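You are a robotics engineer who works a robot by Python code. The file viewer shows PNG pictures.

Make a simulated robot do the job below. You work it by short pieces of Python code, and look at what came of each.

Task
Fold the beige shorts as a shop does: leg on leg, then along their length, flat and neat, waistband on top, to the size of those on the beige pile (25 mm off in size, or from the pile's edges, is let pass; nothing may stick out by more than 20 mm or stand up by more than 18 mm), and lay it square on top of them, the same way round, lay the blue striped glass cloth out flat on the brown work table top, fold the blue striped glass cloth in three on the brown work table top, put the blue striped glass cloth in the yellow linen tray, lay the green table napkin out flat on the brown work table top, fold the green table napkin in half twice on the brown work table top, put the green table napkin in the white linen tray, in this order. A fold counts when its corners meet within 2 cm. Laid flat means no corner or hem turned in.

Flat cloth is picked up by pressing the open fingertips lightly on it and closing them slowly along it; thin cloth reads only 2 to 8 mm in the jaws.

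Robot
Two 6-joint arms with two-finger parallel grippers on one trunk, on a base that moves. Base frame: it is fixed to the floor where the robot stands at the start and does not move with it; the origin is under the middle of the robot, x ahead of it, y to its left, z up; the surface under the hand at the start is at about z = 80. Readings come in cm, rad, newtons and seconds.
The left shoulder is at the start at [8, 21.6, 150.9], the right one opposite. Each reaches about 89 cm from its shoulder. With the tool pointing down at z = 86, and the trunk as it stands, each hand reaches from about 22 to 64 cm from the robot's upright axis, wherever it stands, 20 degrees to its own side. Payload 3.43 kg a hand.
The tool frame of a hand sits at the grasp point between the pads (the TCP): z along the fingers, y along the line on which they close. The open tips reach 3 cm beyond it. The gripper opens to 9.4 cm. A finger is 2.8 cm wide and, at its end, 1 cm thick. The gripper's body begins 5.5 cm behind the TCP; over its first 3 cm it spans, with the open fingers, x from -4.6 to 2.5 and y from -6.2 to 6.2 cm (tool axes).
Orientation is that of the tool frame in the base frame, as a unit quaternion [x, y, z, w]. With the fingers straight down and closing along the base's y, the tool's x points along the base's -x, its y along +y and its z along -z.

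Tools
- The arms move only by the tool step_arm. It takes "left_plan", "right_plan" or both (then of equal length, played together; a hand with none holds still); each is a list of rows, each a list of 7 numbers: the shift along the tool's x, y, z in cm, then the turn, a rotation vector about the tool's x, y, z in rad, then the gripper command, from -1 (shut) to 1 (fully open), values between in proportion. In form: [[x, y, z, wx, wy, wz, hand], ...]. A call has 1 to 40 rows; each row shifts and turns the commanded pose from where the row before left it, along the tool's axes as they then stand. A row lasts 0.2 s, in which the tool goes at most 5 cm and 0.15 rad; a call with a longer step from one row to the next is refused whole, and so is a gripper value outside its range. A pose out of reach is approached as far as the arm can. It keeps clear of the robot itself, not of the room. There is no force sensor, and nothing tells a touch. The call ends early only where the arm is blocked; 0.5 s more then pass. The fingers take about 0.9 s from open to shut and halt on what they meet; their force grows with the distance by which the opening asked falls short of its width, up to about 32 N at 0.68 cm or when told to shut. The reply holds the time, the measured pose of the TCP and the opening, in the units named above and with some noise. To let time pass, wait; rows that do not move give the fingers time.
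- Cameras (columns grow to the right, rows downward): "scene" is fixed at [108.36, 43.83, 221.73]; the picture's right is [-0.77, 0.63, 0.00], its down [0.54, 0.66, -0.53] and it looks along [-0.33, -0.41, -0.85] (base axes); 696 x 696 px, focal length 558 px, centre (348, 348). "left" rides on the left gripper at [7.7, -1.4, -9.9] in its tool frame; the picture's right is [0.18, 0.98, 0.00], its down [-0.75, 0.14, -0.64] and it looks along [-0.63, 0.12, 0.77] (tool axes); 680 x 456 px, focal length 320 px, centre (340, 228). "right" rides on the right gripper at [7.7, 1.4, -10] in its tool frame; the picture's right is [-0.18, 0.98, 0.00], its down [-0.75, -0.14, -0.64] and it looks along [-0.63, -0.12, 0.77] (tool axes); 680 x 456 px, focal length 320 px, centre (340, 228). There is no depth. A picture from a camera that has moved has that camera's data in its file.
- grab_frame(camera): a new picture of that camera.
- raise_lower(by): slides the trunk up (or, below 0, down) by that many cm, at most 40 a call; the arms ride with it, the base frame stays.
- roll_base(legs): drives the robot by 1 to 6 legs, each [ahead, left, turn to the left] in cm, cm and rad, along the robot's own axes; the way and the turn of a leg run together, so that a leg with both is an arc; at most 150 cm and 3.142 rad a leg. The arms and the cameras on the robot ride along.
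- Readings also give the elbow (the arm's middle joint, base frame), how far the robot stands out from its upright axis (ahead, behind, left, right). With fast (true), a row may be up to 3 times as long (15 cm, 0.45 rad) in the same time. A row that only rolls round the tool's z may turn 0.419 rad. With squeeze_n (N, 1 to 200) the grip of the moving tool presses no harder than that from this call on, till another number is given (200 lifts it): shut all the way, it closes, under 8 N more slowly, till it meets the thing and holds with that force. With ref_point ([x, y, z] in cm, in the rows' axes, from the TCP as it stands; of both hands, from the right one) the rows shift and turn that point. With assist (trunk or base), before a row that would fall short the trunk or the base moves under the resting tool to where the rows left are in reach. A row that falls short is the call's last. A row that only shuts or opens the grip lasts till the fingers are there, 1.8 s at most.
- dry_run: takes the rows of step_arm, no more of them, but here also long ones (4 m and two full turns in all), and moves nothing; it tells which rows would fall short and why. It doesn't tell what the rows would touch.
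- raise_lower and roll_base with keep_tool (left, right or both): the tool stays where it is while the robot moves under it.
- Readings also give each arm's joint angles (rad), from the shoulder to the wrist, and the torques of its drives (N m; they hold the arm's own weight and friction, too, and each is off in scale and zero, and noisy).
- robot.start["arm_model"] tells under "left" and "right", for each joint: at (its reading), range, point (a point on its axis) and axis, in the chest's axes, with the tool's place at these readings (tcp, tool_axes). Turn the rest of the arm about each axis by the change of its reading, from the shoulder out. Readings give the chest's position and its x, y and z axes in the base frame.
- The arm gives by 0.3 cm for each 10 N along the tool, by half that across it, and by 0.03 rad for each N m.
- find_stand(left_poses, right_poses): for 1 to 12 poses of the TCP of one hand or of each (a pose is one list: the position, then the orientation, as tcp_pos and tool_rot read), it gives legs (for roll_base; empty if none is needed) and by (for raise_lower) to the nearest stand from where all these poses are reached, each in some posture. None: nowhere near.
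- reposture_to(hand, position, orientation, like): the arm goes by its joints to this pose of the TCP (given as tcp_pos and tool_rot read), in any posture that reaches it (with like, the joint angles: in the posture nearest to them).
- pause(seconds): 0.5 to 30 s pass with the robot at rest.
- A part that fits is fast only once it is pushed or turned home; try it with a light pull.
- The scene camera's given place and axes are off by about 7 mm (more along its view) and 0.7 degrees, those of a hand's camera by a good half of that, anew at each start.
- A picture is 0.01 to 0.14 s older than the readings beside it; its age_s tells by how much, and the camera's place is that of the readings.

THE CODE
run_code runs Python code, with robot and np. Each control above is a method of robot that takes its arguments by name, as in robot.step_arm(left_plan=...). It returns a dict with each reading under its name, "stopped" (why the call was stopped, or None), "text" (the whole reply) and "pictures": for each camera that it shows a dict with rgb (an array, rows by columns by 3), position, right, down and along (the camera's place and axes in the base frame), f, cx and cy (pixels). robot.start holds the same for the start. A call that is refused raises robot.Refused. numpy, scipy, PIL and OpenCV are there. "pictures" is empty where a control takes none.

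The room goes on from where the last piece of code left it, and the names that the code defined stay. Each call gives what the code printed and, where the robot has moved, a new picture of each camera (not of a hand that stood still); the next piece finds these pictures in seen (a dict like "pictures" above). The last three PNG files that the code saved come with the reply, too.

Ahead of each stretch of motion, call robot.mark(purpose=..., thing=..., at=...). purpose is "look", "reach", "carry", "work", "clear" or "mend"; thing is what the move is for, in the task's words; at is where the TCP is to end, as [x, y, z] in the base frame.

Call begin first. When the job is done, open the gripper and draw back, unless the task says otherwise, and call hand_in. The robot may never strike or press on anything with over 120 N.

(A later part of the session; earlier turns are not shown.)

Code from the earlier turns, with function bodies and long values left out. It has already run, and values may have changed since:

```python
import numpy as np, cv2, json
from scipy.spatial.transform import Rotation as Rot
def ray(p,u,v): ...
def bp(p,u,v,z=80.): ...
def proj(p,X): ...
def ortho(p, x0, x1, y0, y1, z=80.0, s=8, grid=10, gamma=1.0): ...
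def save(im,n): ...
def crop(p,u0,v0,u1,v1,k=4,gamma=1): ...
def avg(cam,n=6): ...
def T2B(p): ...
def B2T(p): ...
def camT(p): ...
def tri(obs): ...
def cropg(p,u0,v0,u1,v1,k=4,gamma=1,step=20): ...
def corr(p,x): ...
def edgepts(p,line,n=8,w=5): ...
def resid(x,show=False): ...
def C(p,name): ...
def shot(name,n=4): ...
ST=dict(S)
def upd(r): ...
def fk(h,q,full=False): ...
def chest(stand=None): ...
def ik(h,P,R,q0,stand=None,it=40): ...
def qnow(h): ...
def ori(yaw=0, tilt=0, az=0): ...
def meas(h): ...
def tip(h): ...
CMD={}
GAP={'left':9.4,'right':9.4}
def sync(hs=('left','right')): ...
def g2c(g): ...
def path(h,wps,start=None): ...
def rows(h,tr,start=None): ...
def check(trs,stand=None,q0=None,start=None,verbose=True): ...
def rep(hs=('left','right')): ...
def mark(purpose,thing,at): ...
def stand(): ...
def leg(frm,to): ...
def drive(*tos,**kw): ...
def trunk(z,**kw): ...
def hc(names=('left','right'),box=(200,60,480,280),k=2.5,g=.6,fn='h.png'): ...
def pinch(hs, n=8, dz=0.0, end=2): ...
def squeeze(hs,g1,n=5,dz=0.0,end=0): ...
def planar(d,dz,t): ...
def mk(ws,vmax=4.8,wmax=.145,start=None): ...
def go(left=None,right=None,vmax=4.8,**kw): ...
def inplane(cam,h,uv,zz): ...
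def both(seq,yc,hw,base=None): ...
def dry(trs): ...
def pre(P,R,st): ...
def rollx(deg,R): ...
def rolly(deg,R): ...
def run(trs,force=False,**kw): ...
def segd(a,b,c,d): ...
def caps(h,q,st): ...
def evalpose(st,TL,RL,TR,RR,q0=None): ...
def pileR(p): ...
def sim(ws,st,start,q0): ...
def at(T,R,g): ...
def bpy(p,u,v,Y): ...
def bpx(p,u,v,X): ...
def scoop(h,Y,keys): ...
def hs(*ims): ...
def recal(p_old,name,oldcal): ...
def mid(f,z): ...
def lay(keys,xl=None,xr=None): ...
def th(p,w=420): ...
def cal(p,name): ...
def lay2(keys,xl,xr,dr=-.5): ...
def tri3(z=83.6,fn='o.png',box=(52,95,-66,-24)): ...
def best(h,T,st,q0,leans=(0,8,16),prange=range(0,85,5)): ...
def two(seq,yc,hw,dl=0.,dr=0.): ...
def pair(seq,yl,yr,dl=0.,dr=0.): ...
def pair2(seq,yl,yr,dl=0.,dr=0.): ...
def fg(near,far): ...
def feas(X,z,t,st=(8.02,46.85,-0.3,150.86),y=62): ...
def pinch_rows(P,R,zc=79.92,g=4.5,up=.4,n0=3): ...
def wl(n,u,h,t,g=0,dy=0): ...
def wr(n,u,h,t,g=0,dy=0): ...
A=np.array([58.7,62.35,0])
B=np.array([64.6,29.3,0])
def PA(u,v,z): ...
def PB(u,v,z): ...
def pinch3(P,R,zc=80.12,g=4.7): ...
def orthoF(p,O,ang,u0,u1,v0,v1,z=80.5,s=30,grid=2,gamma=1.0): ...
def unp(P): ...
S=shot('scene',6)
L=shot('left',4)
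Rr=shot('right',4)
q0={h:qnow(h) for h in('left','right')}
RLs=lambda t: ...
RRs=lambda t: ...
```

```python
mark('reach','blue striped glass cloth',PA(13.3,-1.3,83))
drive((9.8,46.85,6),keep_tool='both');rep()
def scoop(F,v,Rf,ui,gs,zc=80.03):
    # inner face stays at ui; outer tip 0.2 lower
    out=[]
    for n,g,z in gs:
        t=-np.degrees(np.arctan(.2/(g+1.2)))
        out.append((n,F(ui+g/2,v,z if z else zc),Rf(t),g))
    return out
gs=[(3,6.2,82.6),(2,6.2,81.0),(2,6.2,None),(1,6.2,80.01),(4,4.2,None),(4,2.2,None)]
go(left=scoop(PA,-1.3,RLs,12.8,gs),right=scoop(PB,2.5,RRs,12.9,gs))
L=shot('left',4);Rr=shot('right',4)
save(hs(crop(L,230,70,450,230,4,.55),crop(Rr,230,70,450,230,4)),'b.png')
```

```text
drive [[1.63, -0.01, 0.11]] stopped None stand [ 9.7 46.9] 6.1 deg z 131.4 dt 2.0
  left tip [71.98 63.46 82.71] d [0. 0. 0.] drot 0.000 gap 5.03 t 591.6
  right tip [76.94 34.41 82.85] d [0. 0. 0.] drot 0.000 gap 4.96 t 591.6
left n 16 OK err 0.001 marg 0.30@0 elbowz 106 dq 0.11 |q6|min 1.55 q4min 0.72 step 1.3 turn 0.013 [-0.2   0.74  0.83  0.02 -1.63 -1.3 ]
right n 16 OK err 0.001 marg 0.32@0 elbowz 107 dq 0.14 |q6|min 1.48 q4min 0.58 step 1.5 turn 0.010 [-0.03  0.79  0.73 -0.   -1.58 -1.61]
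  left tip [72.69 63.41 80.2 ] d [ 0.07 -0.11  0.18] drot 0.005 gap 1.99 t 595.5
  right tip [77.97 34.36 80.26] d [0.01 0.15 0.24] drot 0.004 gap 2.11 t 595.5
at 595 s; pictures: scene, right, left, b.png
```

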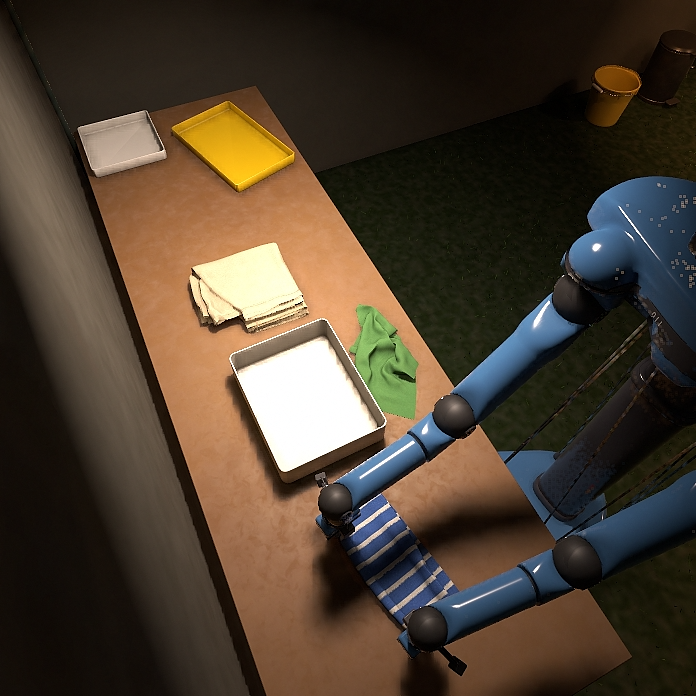

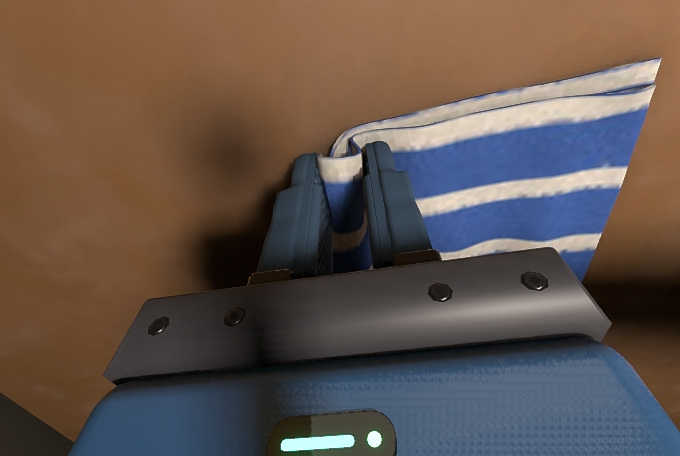

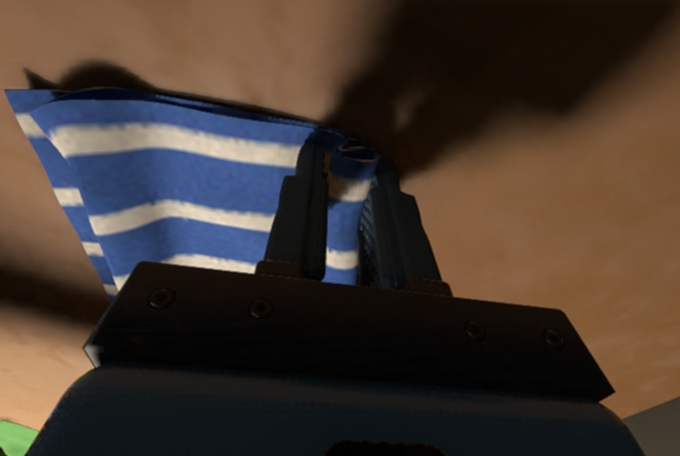

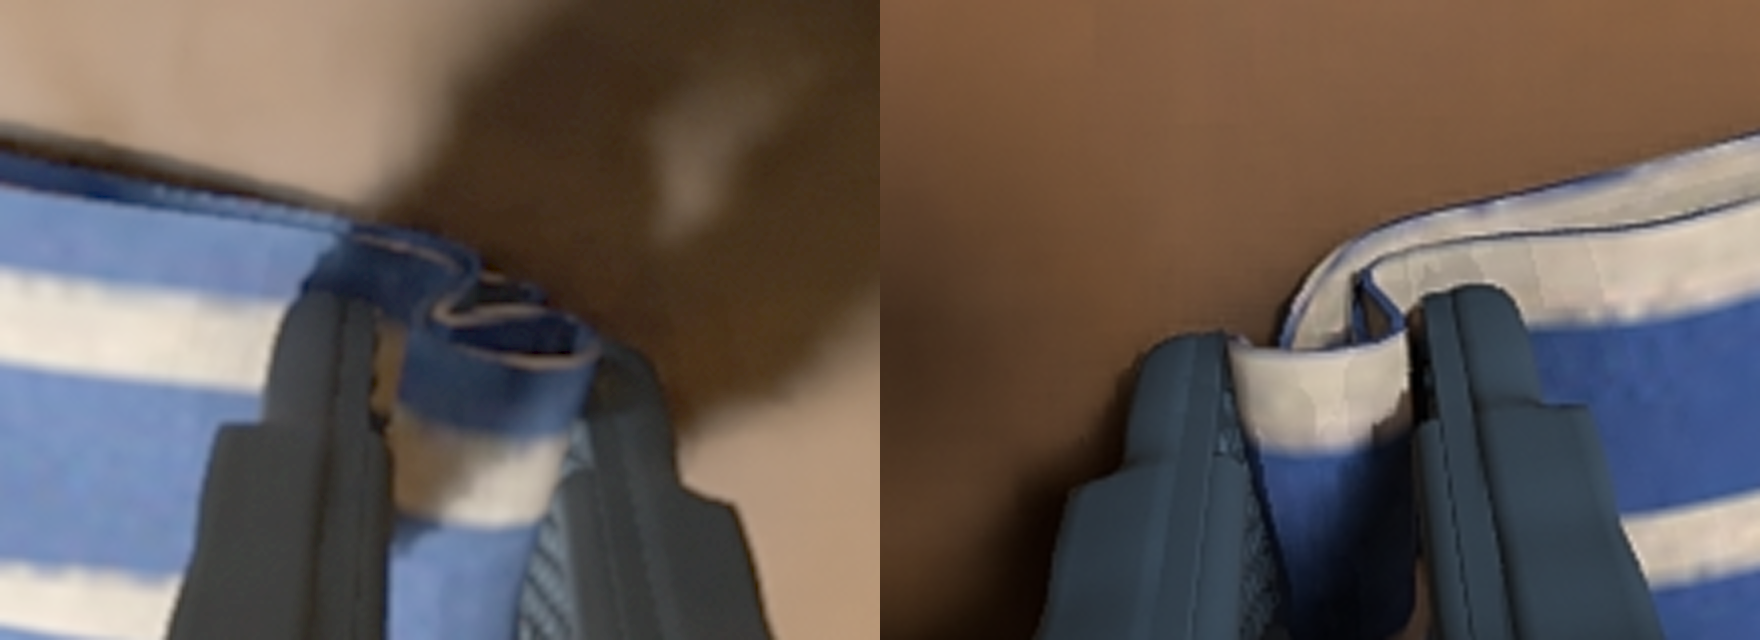

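```python
def fin(F,v,Rf,ui):
    return [(3,F(ui+.5,v,80.1),Rf(-4),1.0),(1,F(ui+.4,v,80.2),Rf(-4),0),(3,F(ui+.35,v,80.55),Rf(-3),0),(5,F(ui-1.2,v,85.5),Rf(2),0)]
go(left=fin(PA,-1.3,RLs,12.8),right=fin(PB,2.5,RRs,12.9))
L=shot('left',4);Rr=shot('right',4)
save(hs(crop(L,200,50,420,210,4,.55),crop(Rr,260,50,480,210,4)),'b.png')
```

```text
left n 12 OK err 0.000 marg 0.18@11 elbowz 103 dq 0.09 |q6|min 1.63 q4min 0.83 step 1.5 turn 0.021 [-0.22  0.59  1.27 -0.01 -1.83 -1.29]
right n 12 OK err 0.000 marg 0.20@11 elbowz 104 dq 0.11 |q6|min 1.58 q4min 0.72 step 1.5 turn 0.021 [-0.03  0.62  1.22  0.   -1.81 -1.61]
  left tip [70.28 63.13 85.44] d [-0.06  0.02 -0.06] drot 0.003 gap 1.23 t 598.4
  right tip [75.59 33.81 85.53] d [-0.08 -0.01  0.03] drot 0.003 gap 1.24 t 598.4
at 599 s; pictures: scene, right, left, b.png
```

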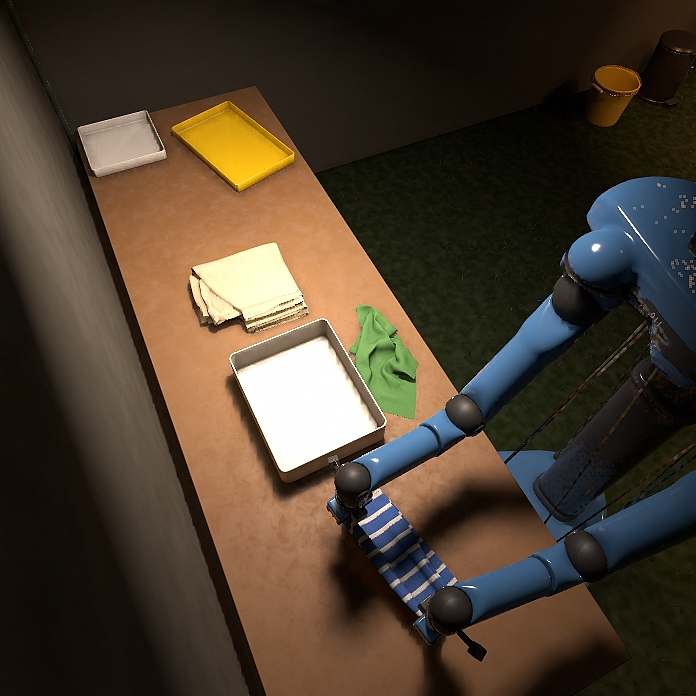

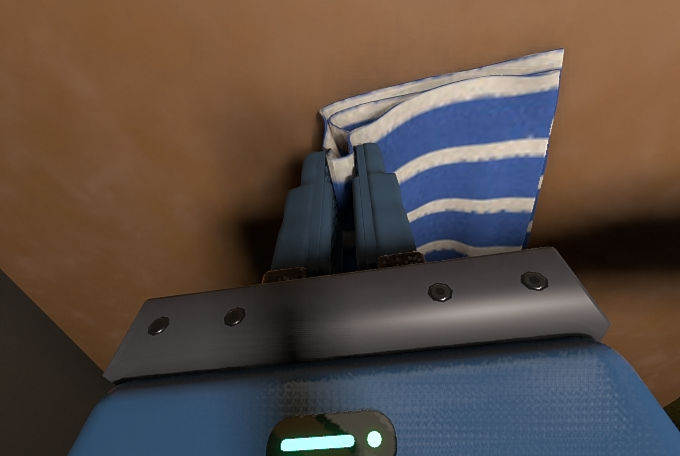

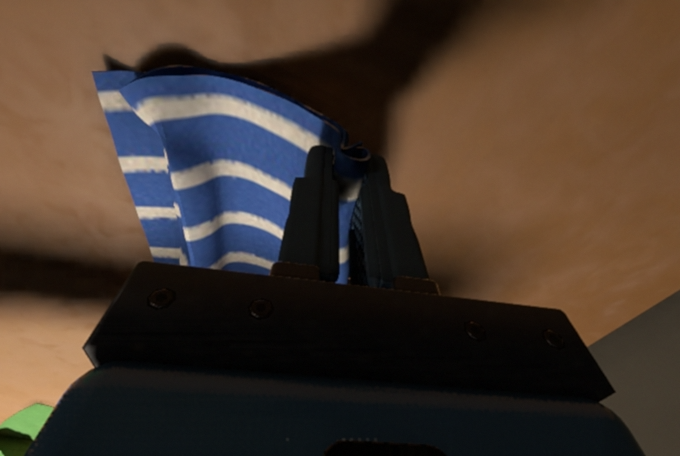

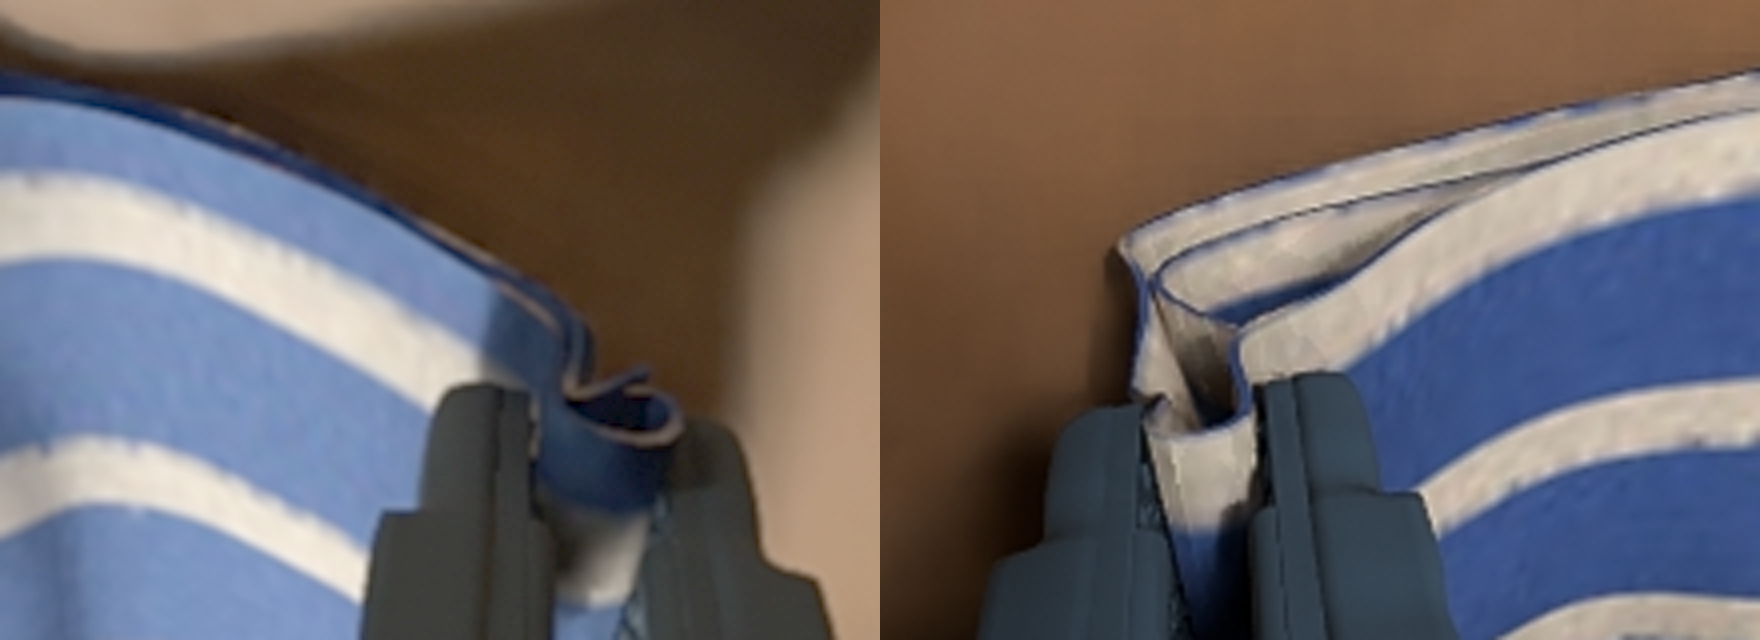

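```python
mark('mend','blue striped glass cloth',PA(16,-1.3,85))
def back(F,v,Rf,ui):
    return [(3,F(ui+.1,v,83.3),Rf(0),0),(3,F(ui+.7,v,81.2),Rf(-2),0),(1,F(ui+.8,v,81.15),Rf(-2),1.7),(5,F(ui+3.3,v,81.1),Rf(-2),6.6),(3,F(ui+3.3,v,83),Rf(-2),6.6)]
go(left=back(PA,-1.3,RLs,12.8),right=back(PB,2.5,RRs,12.9))
S=shot('scene',6);L=shot('left',4);Rr=shot('right',4)
save(hs(orthoF(L,A,10.1,-2,20,-12,3,80.5,40,2,.6),orthoF(Rr,B,10.1,-2,20,-3,12,80.5,40,2)),'a.png');save(hs(crop(L,230,70,450,230,4,.55),crop(Rr,230,70,450,230,4)),'b.png')
```

```text
left n 15 OK err 0.001 marg 0.19@0 elbowz 104 dq 0.07 |q6|min 1.58 q4min 0.73 step 1.1 turn 0.013 [-0.19  0.8   0.81  0.01 -1.65 -1.31]
right n 15 OK err 0.001 marg 0.21@0 elbowz 104 dq 0.08 |q6|min 1.51 q4min 0.59 step 1.1 turn 0.013 [-0.03  0.86  0.69 -0.   -1.59 -1.61]
  left tip [74.72 63.85 82.99] d [-0.05 -0.05 -0.01] drot 0.005 gap 6.65 t 602.5
  right tip [80.19 34.72 83.08] d [0.08 0.14 0.08] drot 0.006 gap 6.56 t 602.5
at 603 s; pictures: scene, right, left, a.png, b.png
```

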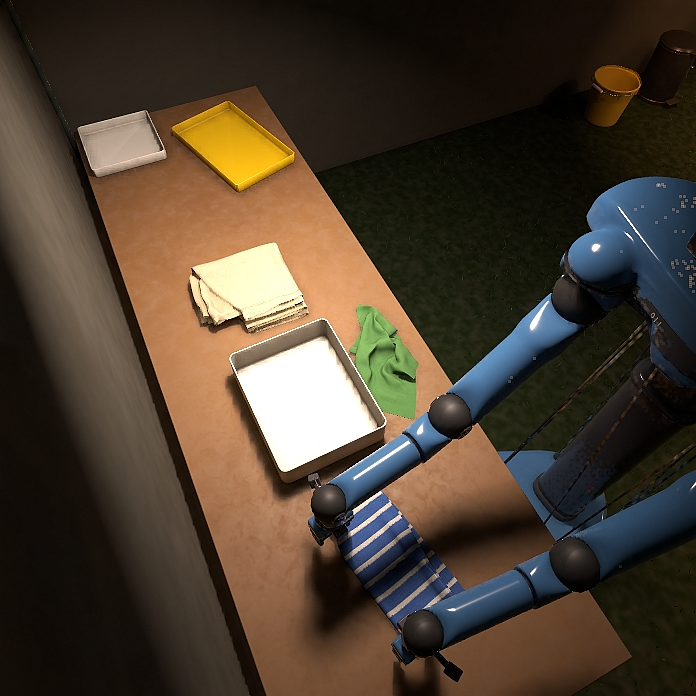

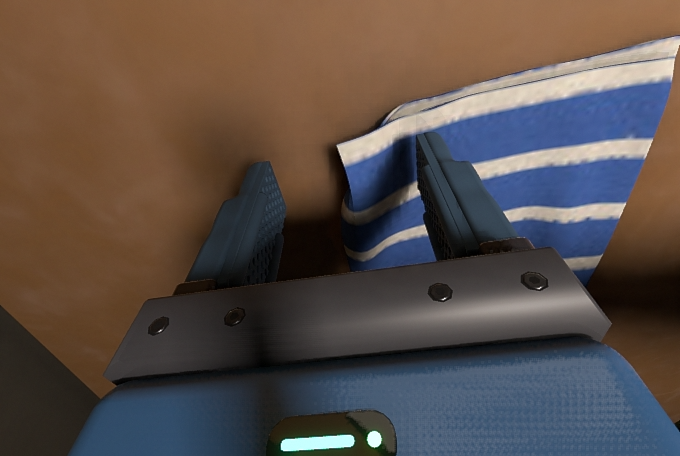

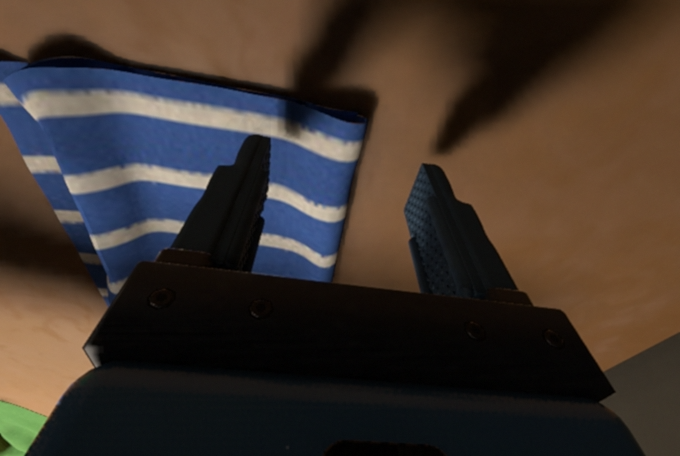

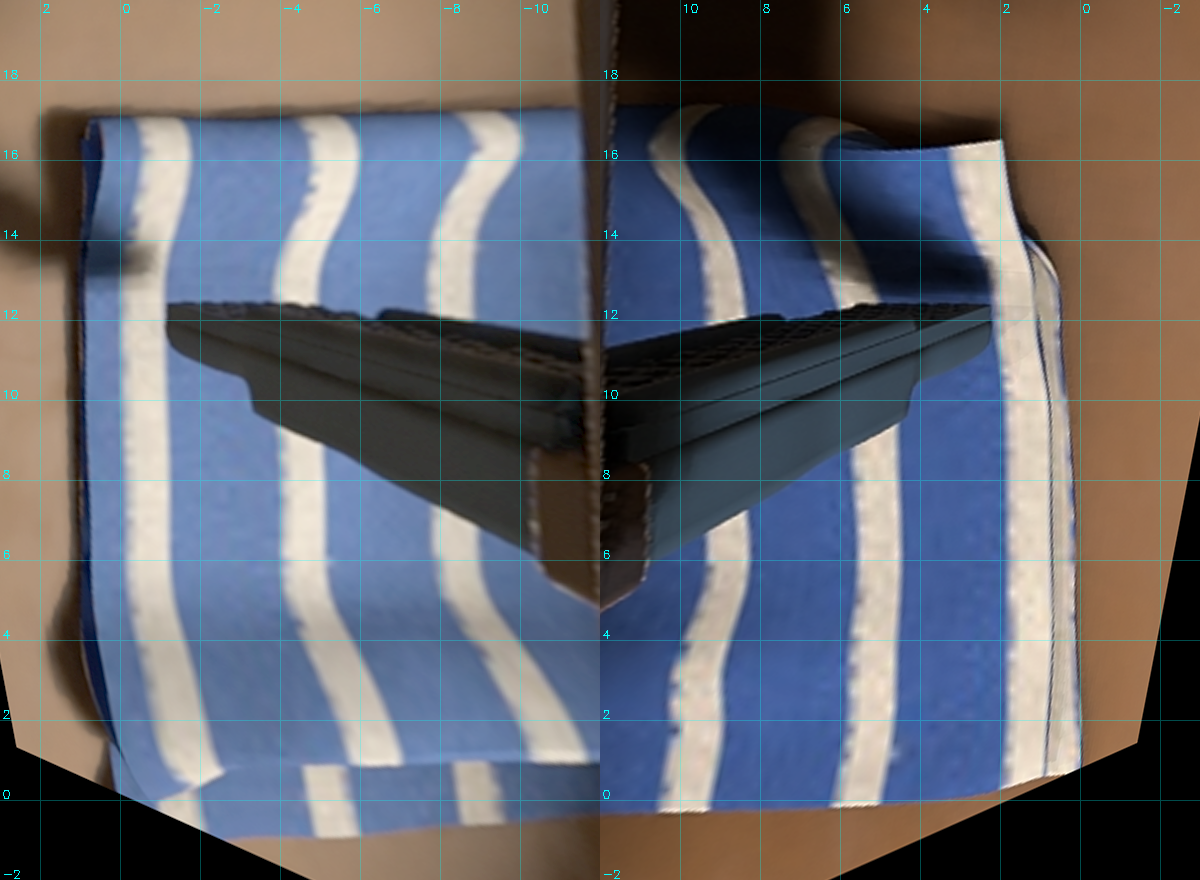

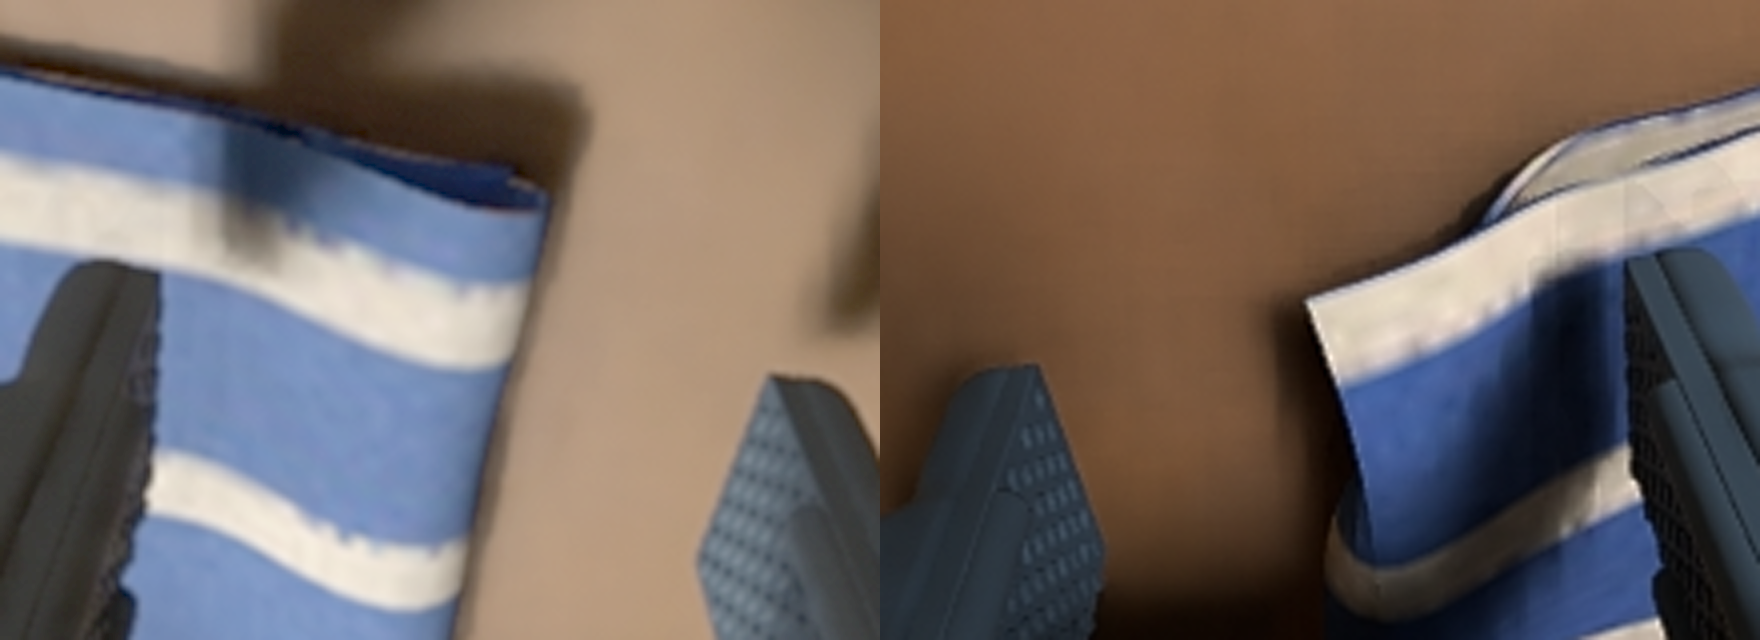

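```python
q0={h:qnow(h) for h in('left','right')}
for zt in(138,131,125,118):
  for sx in(-10,-18,-26):
    row=[]
    for t in(55,62,70,78):
        st=(sx,46.85,0,zt);s_=(st[0],st[1],0,st[3]);R=ori(-90,t,0)
        q,e,m,el=ik('left',np.array([30,61,80])-3*R[:,2],R,np.array([-.2,0,1.7,0,-.6,-1.35]),s_)
        row.append('%d:%s q6 %.2f q5 %.1f m %.2f el %.0f'%(t,'ok' if e<3e-3 else 'no',q[4],q[3],m,el[2]))
    print(zt,sx,' | '.join(row))
print(ST['trunk travel left (down, up)'])
```

```text
138 -10 55:ok q6 -0.60 q5 -0.8 m 0.62 el 105 | 62:ok q6 -0.55 q5 -1.2 m 0.62 el 105 | 70:ok q6 -0.60 q5 -1.6 m 0.63 el 105 | 78:ok q6 -0.71 q5 -1.9 m 0.66 el 104
138 -18 55:ok q6 -0.54 q5 -0.6 m 0.81 el 103 | 62:ok q6 -0.41 q5 -0.9 m 0.80 el 103 | 70:ok q6 -0.37 q5 -1.5 m 0.80 el 103 | 78:ok q6 -0.46 q5 -2.1 m 0.78 el 103
138 -26 55:ok q6 -0.52 q5 -0.4 m 1.00 el 102 | 62:ok q6 -0.36 q5 -0.7 m 1.00 el 102 | 70:ok q6 -0.26 q5 -1.4 m 1.00 el 102 | 78:ok q6 -0.35 q5 -2.2 m 0.65 el 102
131 -10 55:ok q6 -0.75 q5 -0.7 m 0.46 el 99 | 62:ok q6 -0.65 q5 -0.9 m 0.53 el 99 | 70:ok q6 -0.62 q5 -1.3 m 0.55 el 99 | 78:ok q6 -0.67 q5 -1.7 m 0.56 el 99
131 -18 55:ok q6 -0.73 q5 -0.4 m 0.58 el 96 | 62:ok q6 -0.56 q5 -0.6 m 0.64 el 96 | 70:ok q6 -0.43 q5 -1.0 m 0.72 el 96 | 78:ok q6 -0.40 q5 -1.6 m 0.74 el 96
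131 -26 55:ok q6 -0.73 q5 -0.3 m 0.75 el 95 | 62:ok q6 -0.55 q5 -0.5 m 0.80 el 95 | 70:ok q6 -0.37 q5 -0.8 m 0.87 el 95 | 78:ok q6 -0.28 q5 -1.5 m 0.93 el 95
125 -10 55:ok q6 -0.90 q5 -0.6 m 0.27 el 93 | 62:ok q6 -0.77 q5 -0.8 m 0.33 el 94 | 70:ok q6 -0.68 q5 -1.1 m 0.41 el 94 | 78:ok q6 -0.68 q5 -1.4 m 0.50 el 94
125 -18 55:ok q6 -0.90 q5 -0.4 m 0.40 el 90 | 62:ok q6 -0.72 q5 -0.5 m 0.44 el 90 | 70:ok q6 -0.54 q5 -0.8 m 0.51 el 91 | 78:ok q6 -0.43 q5 -1.2 m 0.61 el 91
125 -26 55:ok q6 -0.91 q5 -0.3 m 0.57 el 89 | 62:ok q6 -0.72 q5 -0.4 m 0.61 el 89 | 70:ok q6 -0.52 q5 -0.6 m 0.67 el 89 | 78:ok q6 -0.35 q5 -1.0 m 0.75 el 89
118 -10 55:ok q6 -1.10 q5 -0.5 m 0.06 el 85 | 62:ok q6 -0.94 q5 -0.6 m 0.11 el 86 | 70:ok q6 -0.80 q5 -0.9 m 0.19 el 87 | 78:ok q6 -0.72 q5 -1.2 m 0.28 el 88
118 -18 55:ok q6 -1.13 q5 -0.3 m 0.21 el 82 | 62:ok q6 -0.93 q5 -0.4 m 0.24 el 83 | 70:ok q6 -0.71 q5 -0.6 m 0.30 el 84 | 78:ok q6 -0.54 q5 -0.9 m 0.38 el 84
118 -26 55:ok q6 -1.13 q5 -0.2 m 0.40 el 82 | 62:ok q6 -0.94 q5 -0.3 m 0.42 el 82 | 70:ok q6 -0.71 q5 -0.4 m 0.46 el 82 | 78:ok q6 -0.50 q5 -0.6 m 0.53 el 82
[-64.5, 19.5]
at 603 s; pictures: none, as the robot has not moved
```

```python
mark('carry','blue striped glass cloth',[37,60.3,83.3])
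trunk(138)
A1=np.array([57.85,62.0,0]);B1=np.array([65.1,29.4,0]);M1=(A1+B1)/2
def slide(s,z):
    M=M1+s*(np.array([27.4,46.85,0])-M1);ang=12.5*(1-s);a=np.radians(ang);eu=np.array([np.cos(a),np.sin(a),0]);ev=np.array([-np.sin(a),np.cos(a),0])
    return (M+9.5*eu+13.8*ev+[0,0,z],ori(-90+ang,0,0)),(M+9.5*eu-13.3*ev+[0,0,z],ori(90+ang,0,0))
def sl(seq): return dict(left=[(n,*slide(s,z)[0],3.) for n,s,z in seq],right=[(n,*slide(s,z)[1],3.) for n,s,z in seq])
st=tuple(stand()[:2])+(np.degrees(stand()[2]),stand()[3]);start={h:(CMD[h][0],CMD[h][1],GAP[h]) for h in('left','right')};q0={h:qnow(h) for h in start}
sim(sl([(5,0,83),(3,0,80.25),(20,1,80.25),(3,1,85)]),st,start,q0)
go(**sl([(5,0,82.5),(3,0,80.28),(1,0,80.25),(6,.13,80.25)]))
S=shot('scene',6);L=shot('left',4);Rr=shot('right',4)
save(hs(orthoF(L,A1,11,-6,16,-12,3,80.5,40,2,.6),orthoF(Rr,B1,11,-6,16,-3,12,80.5,40,2)),'a.png')
```

```text
trunk 137.7 None
left n 31 OK err 0.001 marg 0.12@30 elbowz 101 dq 0.10 |q6|min 1.55 q4min 0.88 step 2.8 turn 0.015 [-0.48 -0.33  2.21  0.   -1.89 -1.2 ]
right n 31 OK err 0.001 marg 0.17@30 elbowz 101 dq 0.11 |q6|min 1.51 q4min 0.76 step 2.7 turn 0.014 [-0.3  -0.47  2.31 -0.   -1.84 -1.16]
left n 15 OK err 0.001 marg 0.33@1 elbowz 106 dq 0.09 |q6|min 1.55 q4min 0.88 step 2.9 turn 0.015 [-0.27  0.39  1.24  0.   -1.63 -1.22]
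right n 15 OK err 0.001 marg 0.37@2 elbowz 106 dq 0.11 |q6|min 1.51 q4min 0.75 step 2.7 turn 0.014 [-0.06  0.41  1.21 -0.   -1.62 -1.59]
  left tip [64.02 61.14 80.4 ] d [ 0.23 -0.05  0.15] drot 0.013 gap 2.96 t 607.2
  right tip [69.05 34.52 80.39] d [ 0.15 -0.08  0.14] drot 0.008 gap 2.99 t 607.2
at 607 s; pictures: scene, right, left, a.png
```

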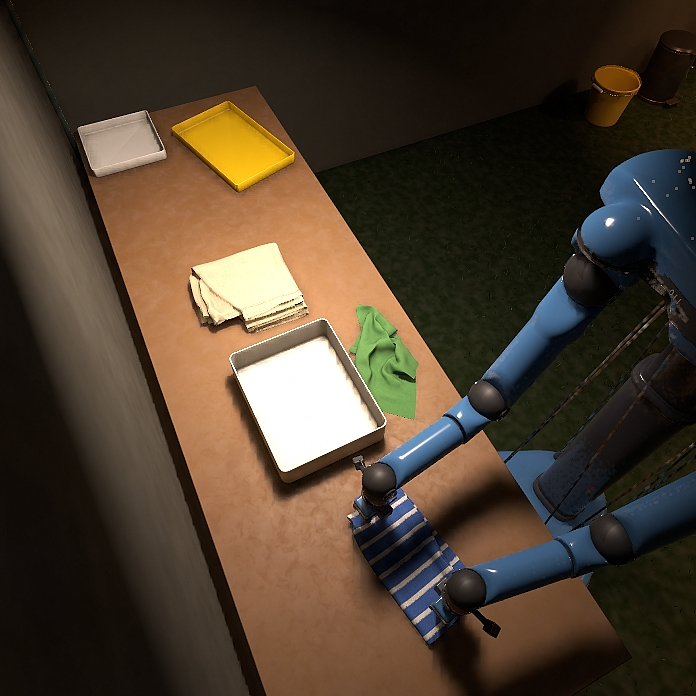

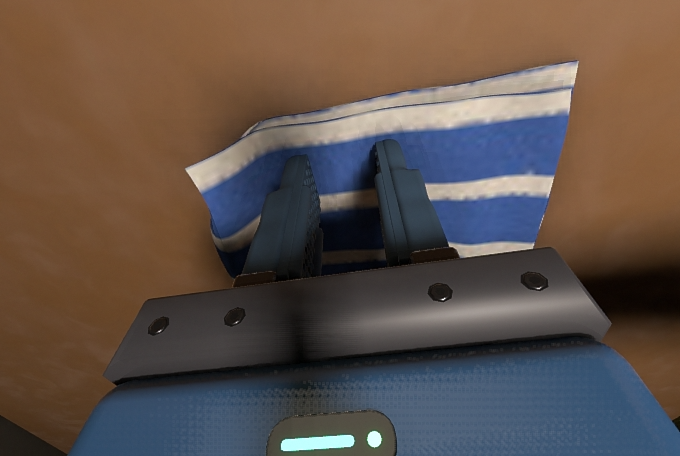

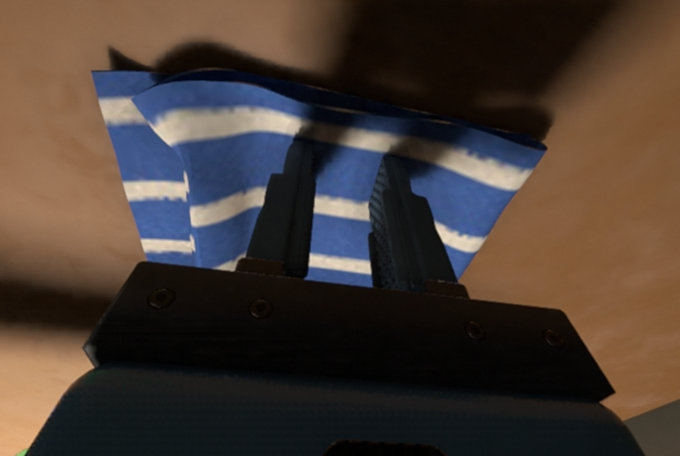

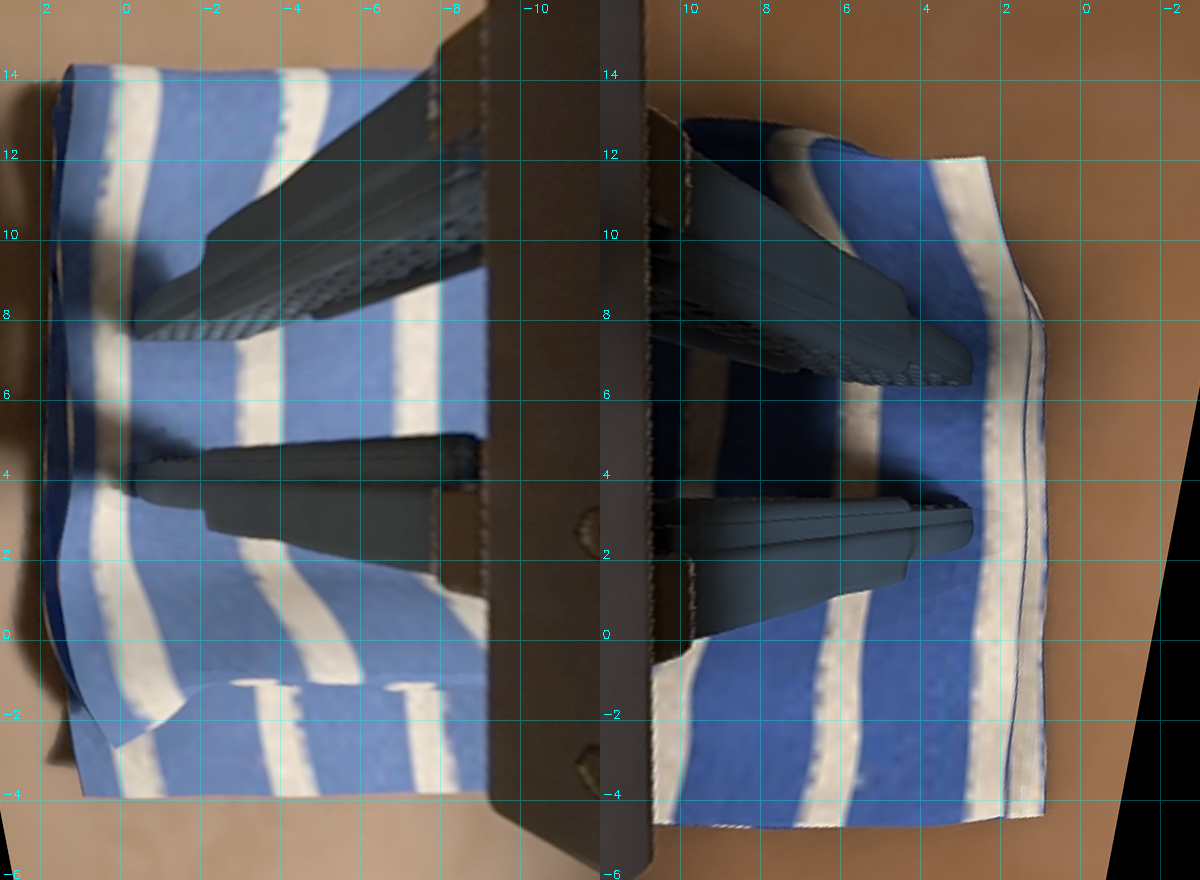

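```python
w=sl([(20,1.005,80.25),(1,1.005,80.3),(4,1.005,85)])
w['left']=[(n,P+[-.35,0,0],R,g) for n,P,R,g in w['left']]
go(**w)
S=shot('scene',6);L=shot('left',4);Rr=shot('right',4)
save(hs(ortho(L,24,48,52,68,80.4,36,2,0.6),ortho(Rr,24,48,26,42,80.4,36,2)),'a.png');save(ortho(S,22,50,26,70,80.4,26,5),'b.png')
```

```text
left n 25 OK err 0.001 marg 0.13@24 elbowz 101 dq 0.07 |q6|min 1.63 q4min 1.24 step 2.0 turn 0.012 [-0.49 -0.34  2.22  0.   -1.88 -1.19]
right n 25 OK err 0.001 marg 0.18@24 elbowz 101 dq 0.08 |q6|min 1.62 q4min 1.22 step 2.4 turn 0.012 [-0.3  -0.48  2.31 -0.   -1.83 -1.16]
  left tip [36.45 60.58 84.91] d [ 0.04 -0.06 -0.09] drot 0.006 gap 2.96 t 612.7
  right tip [36.63 33.59 84.91] d [-0.08  0.02 -0.09] drot 0.007 gap 2.99 t 612.7
at 613 s; pictures: scene, right, left, a.png, b.png
```

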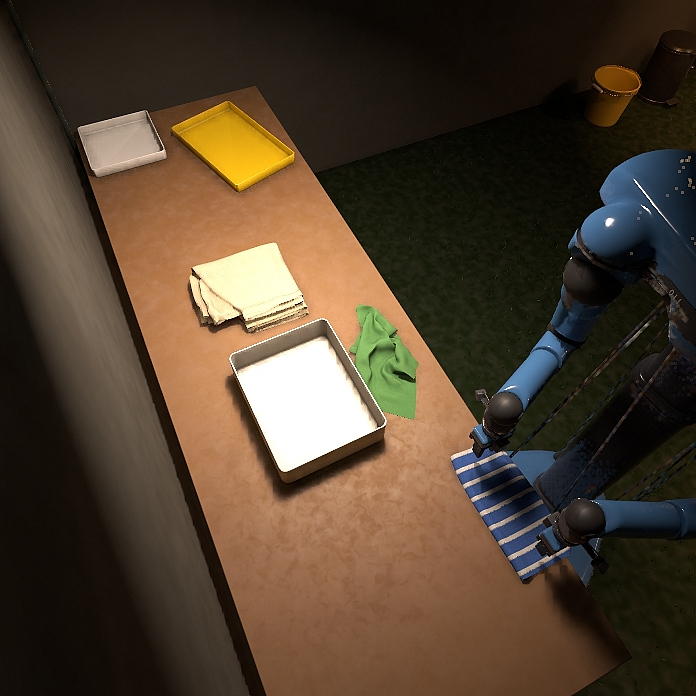

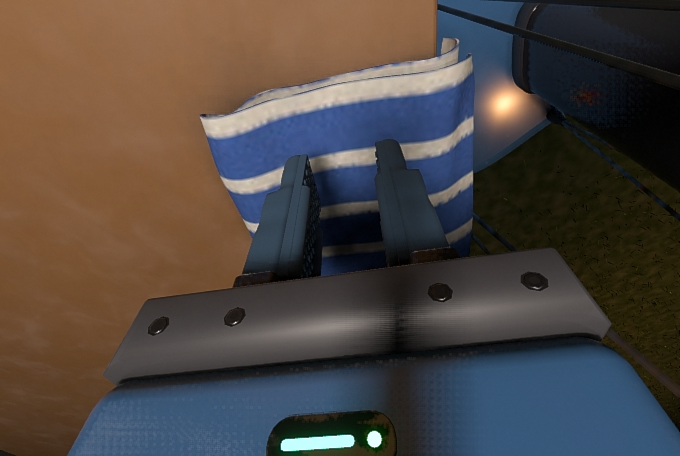

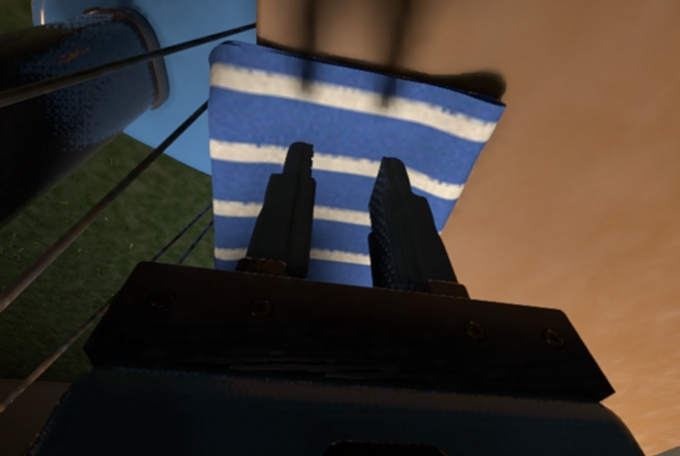

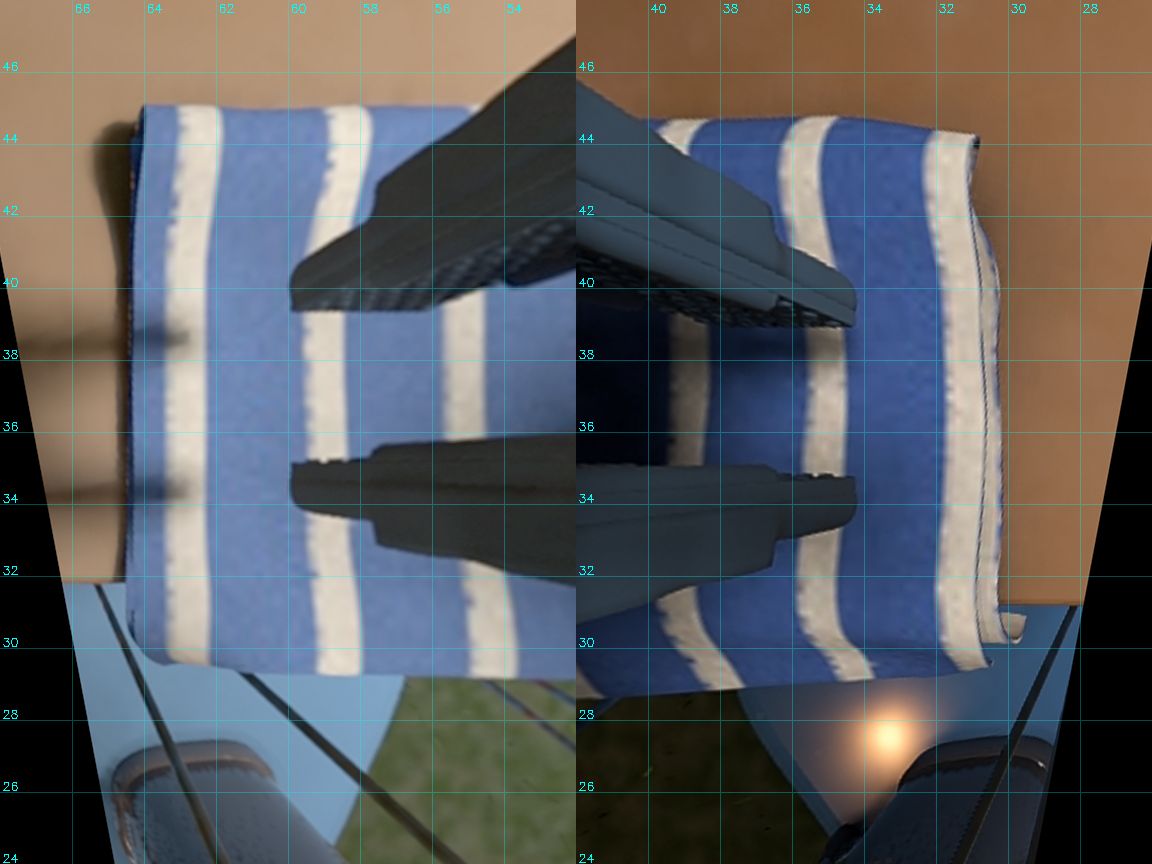

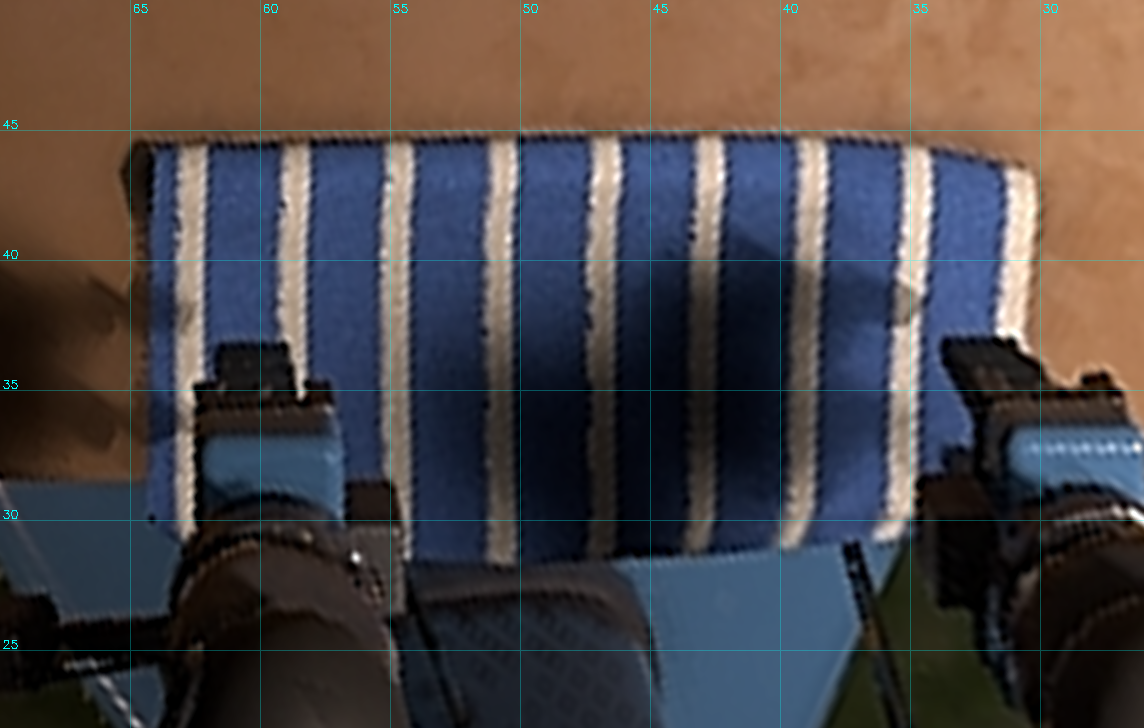

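```python
s0=stand();q0={h:qnow(h) for h in('left','right')}
for sx in(-10,-16):
  for T in(80,90):
    st=(sx,47.3,0,s0[3]);Rz=Rot.from_euler('z',-s0[2]).as_matrix()
    start={h:(Rz@(CMD[h][0]-[s0[0],s0[1],0])+[st[0],st[1],0],Rz@CMD[h][1],GAP[h]) for h in q0}
    print(sx,T,[ (start[h][0]+3*start[h][1][:,2]).round(1) for h in start])
    s1,q1=sim(pair([(5,18,83,35,5),(8,25,79,T,6.5),(3,30.5,79,T,6.5)],62.6,32.3),st,start,q0)
    s2,q2=sim(pair([(5,31,86,T-15,0),(8,38,100,35,0)],62.6,32.3),st,s1,q1)
```

```text
-10 80 [array([18. , 58.1, 85. ]), array([15.5, 31.1, 85. ])]
left n 16 OK err 0.001 marg 0.23@0 elbowz 103 dq 0.27 |q6|min 0.68 q4min 1.45 step 2.4 turn 0.143 [-0.59 -0.47  1.45 -2.09 -0.68  0.75]
right n 16 OK err 0.001 marg 0.23@1 elbowz 104 dq 0.24 |q6|min 0.70 q4min 1.45 step 2.4 turn 0.143 [-0.61 -0.46  1.45 -2.06 -0.7   0.73]
left n 13 OK err 0.001 marg 0.20@10 elbowz 101 dq 0.32 |q6|min 0.50 q4min 1.51 step 2.8 turn 0.076 [-0.23 -0.08  2.36 -0.13 -1.68 -1.39]
right n 13 OK err 0.001 marg 0.20@10 elbowz 101 dq 0.31 |q6|min 0.52 q4min 1.51 step 2.8 turn 0.076 [-0.24 -0.08  2.36 -0.14 -1.68 -1.39]
-10 90 [array([18. , 58.1, 85. ]), array([15.5, 31.1, 85. ])]
left n 16 OK err 0.001 marg 0.23@0 elbowz 103 dq 0.32 |q6|min 0.91 q4min 1.23 step 2.4 turn 0.144 [-0.61 -0.39  1.23 -2.33 -0.91  1.  ]
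right n 16 OK err 0.001 marg 0.23@1 elbowz 103 dq 0.29 |q6|min 0.92 q4min 1.23 step 2.4 turn 0.144 [-0.63 -0.38  1.23 -2.31 -0.92  0.99]
left n 13 OK err 0.001 marg 0.19@10 elbowz 101 dq 0.44 |q6|min 0.50 q4min 1.30 step 2.9 turn 0.102 [-0.23 -0.08  2.36 -0.13 -1.68 -1.39]
right n 13 OK err 0.001 marg 0.20@10 elbowz 101 dq 0.43 |q6|min 0.52 q4min 1.30 step 2.9 turn 0.102 [-0.24 -0.08  2.36 -0.14 -1.68 -1.39]
-16 80 [array([12. , 58.1, 85. ]), array([ 9.5, 31.1, 85. ])]
left n 16 OK err 0.001 marg 0.23@0 elbowz 103 dq 0.31 |q6|min 0.51 q4min 1.38 step 2.4 turn 0.143 [-0.39 -0.35  1.38 -2.28 -0.51  0.85]
right n 16 OK err 0.001 marg 0.25@0 elbowz 102 dq 0.31 |q6|min 0.52 q4min 1.38 step 2.4 turn 0.143 [-0.4  -0.34  1.38 -2.25 -0.52  0.83]
left n 13 OK err 0.001 marg 0.35@12 elbowz 101 dq 0.45 |q6|min 0.35 q4min 1.44 step 2.8 turn 0.076 [-0.19  0.07  2.19 -0.11 -1.65 -1.42]
right n 13 OK err 0.001 marg 0.35@12 elbowz 101 dq 0.43 |q6|min 0.36 q4min 1.44 step 2.8 turn 0.076 [-0.2   0.07  2.18 -0.11 -1.66 -1.42]
-16 90 [array([12. , 58.1, 85. ]), array([ 9.5, 31.1, 85. ])]
left n 16 OK err 0.001 marg 0.23@0 elbowz 102 dq 0.39 |q6|min 0.62 q4min 1.15 step 2.4 turn 0.144 [-0.4  -0.27  1.15 -2.56 -0.77  1.13]
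right n 16 OK err 0.001 marg 0.25@0 elbowz 102 dq 0.38 |q6|min 0.63 q4min 1.15 step 2.4 turn 0.144 [-0.41 -0.26  1.15 -2.54 -0.78  1.11]
left n 13 OK err 0.001 marg 0.35@10 elbowz 101 dq 0.53 |q6|min 0.35 q4min 1.23 step 2.9 turn 0.102 [-0.19  0.07  2.19 -0.11 -1.65 -1.42]
right n 13 OK err 0.001 marg 0.35@10 elbowz 101 dq 0.51 |q6|min 0.37 q4min 1.23 step 2.9 turn 0.102 [-0.2   0.07  2.18 -0.11 -1.66 -1.42]
at 613 s; pictures: none, as the robot has not moved
```

```python
mark('reach','blue striped glass cloth',[27.7,62.6,80.3])
drive((-10,47.3,0));rep()
go(**pair([(5,18.5,83,35,5),(9,25.5,79,85,7)],62.6,32.3))
S=shot('scene',4);L=shot('left',4);Rr=shot('right',4)
save(hs(cropg(L,200,60,480,300,3,.6),cropg(Rr,200,60,480,300,3,.7)),'b.png')
```

```text
drive [[-19.66, 1.42, -0.11]] stopped None stand [-10.3  47.2] -0.0 deg z 137.8 dt 2.2
  left tip [17.98 58.07 84.93] d [0. 0. 0.] drot 0.000 gap 2.96 t 614.9
  right tip [15.39 31.16 85.05] d [0. 0. 0.] drot 0.000 gap 2.99 t 614.9
left n 14 OK err 0.001 marg 0.24@0 elbowz 103 dq 0.23 |q6|min 0.95 q4min 1.38 step 1.5 turn 0.141 [-0.96 -0.51  1.38 -1.92 -1.05  0.77]
right n 14 OK err 0.001 marg 0.23@1 elbowz 104 dq 0.21 |q6|min 0.92 q4min 1.38 step 1.2 turn 0.143 [-0.99 -0.5   1.38 -1.9  -1.07  0.75]
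  left tip [25.46 62.76 78.8 ] d [-0.04  0.16 -0.21] drot 0.005 gap 6.99 t 618.3
  right tip [25.53 32.24 78.94] d [ 0.03 -0.05 -0.05] drot 0.003 gap 7.05 t 618.3
at 618 s; pictures: scene, right, left, b.png
```

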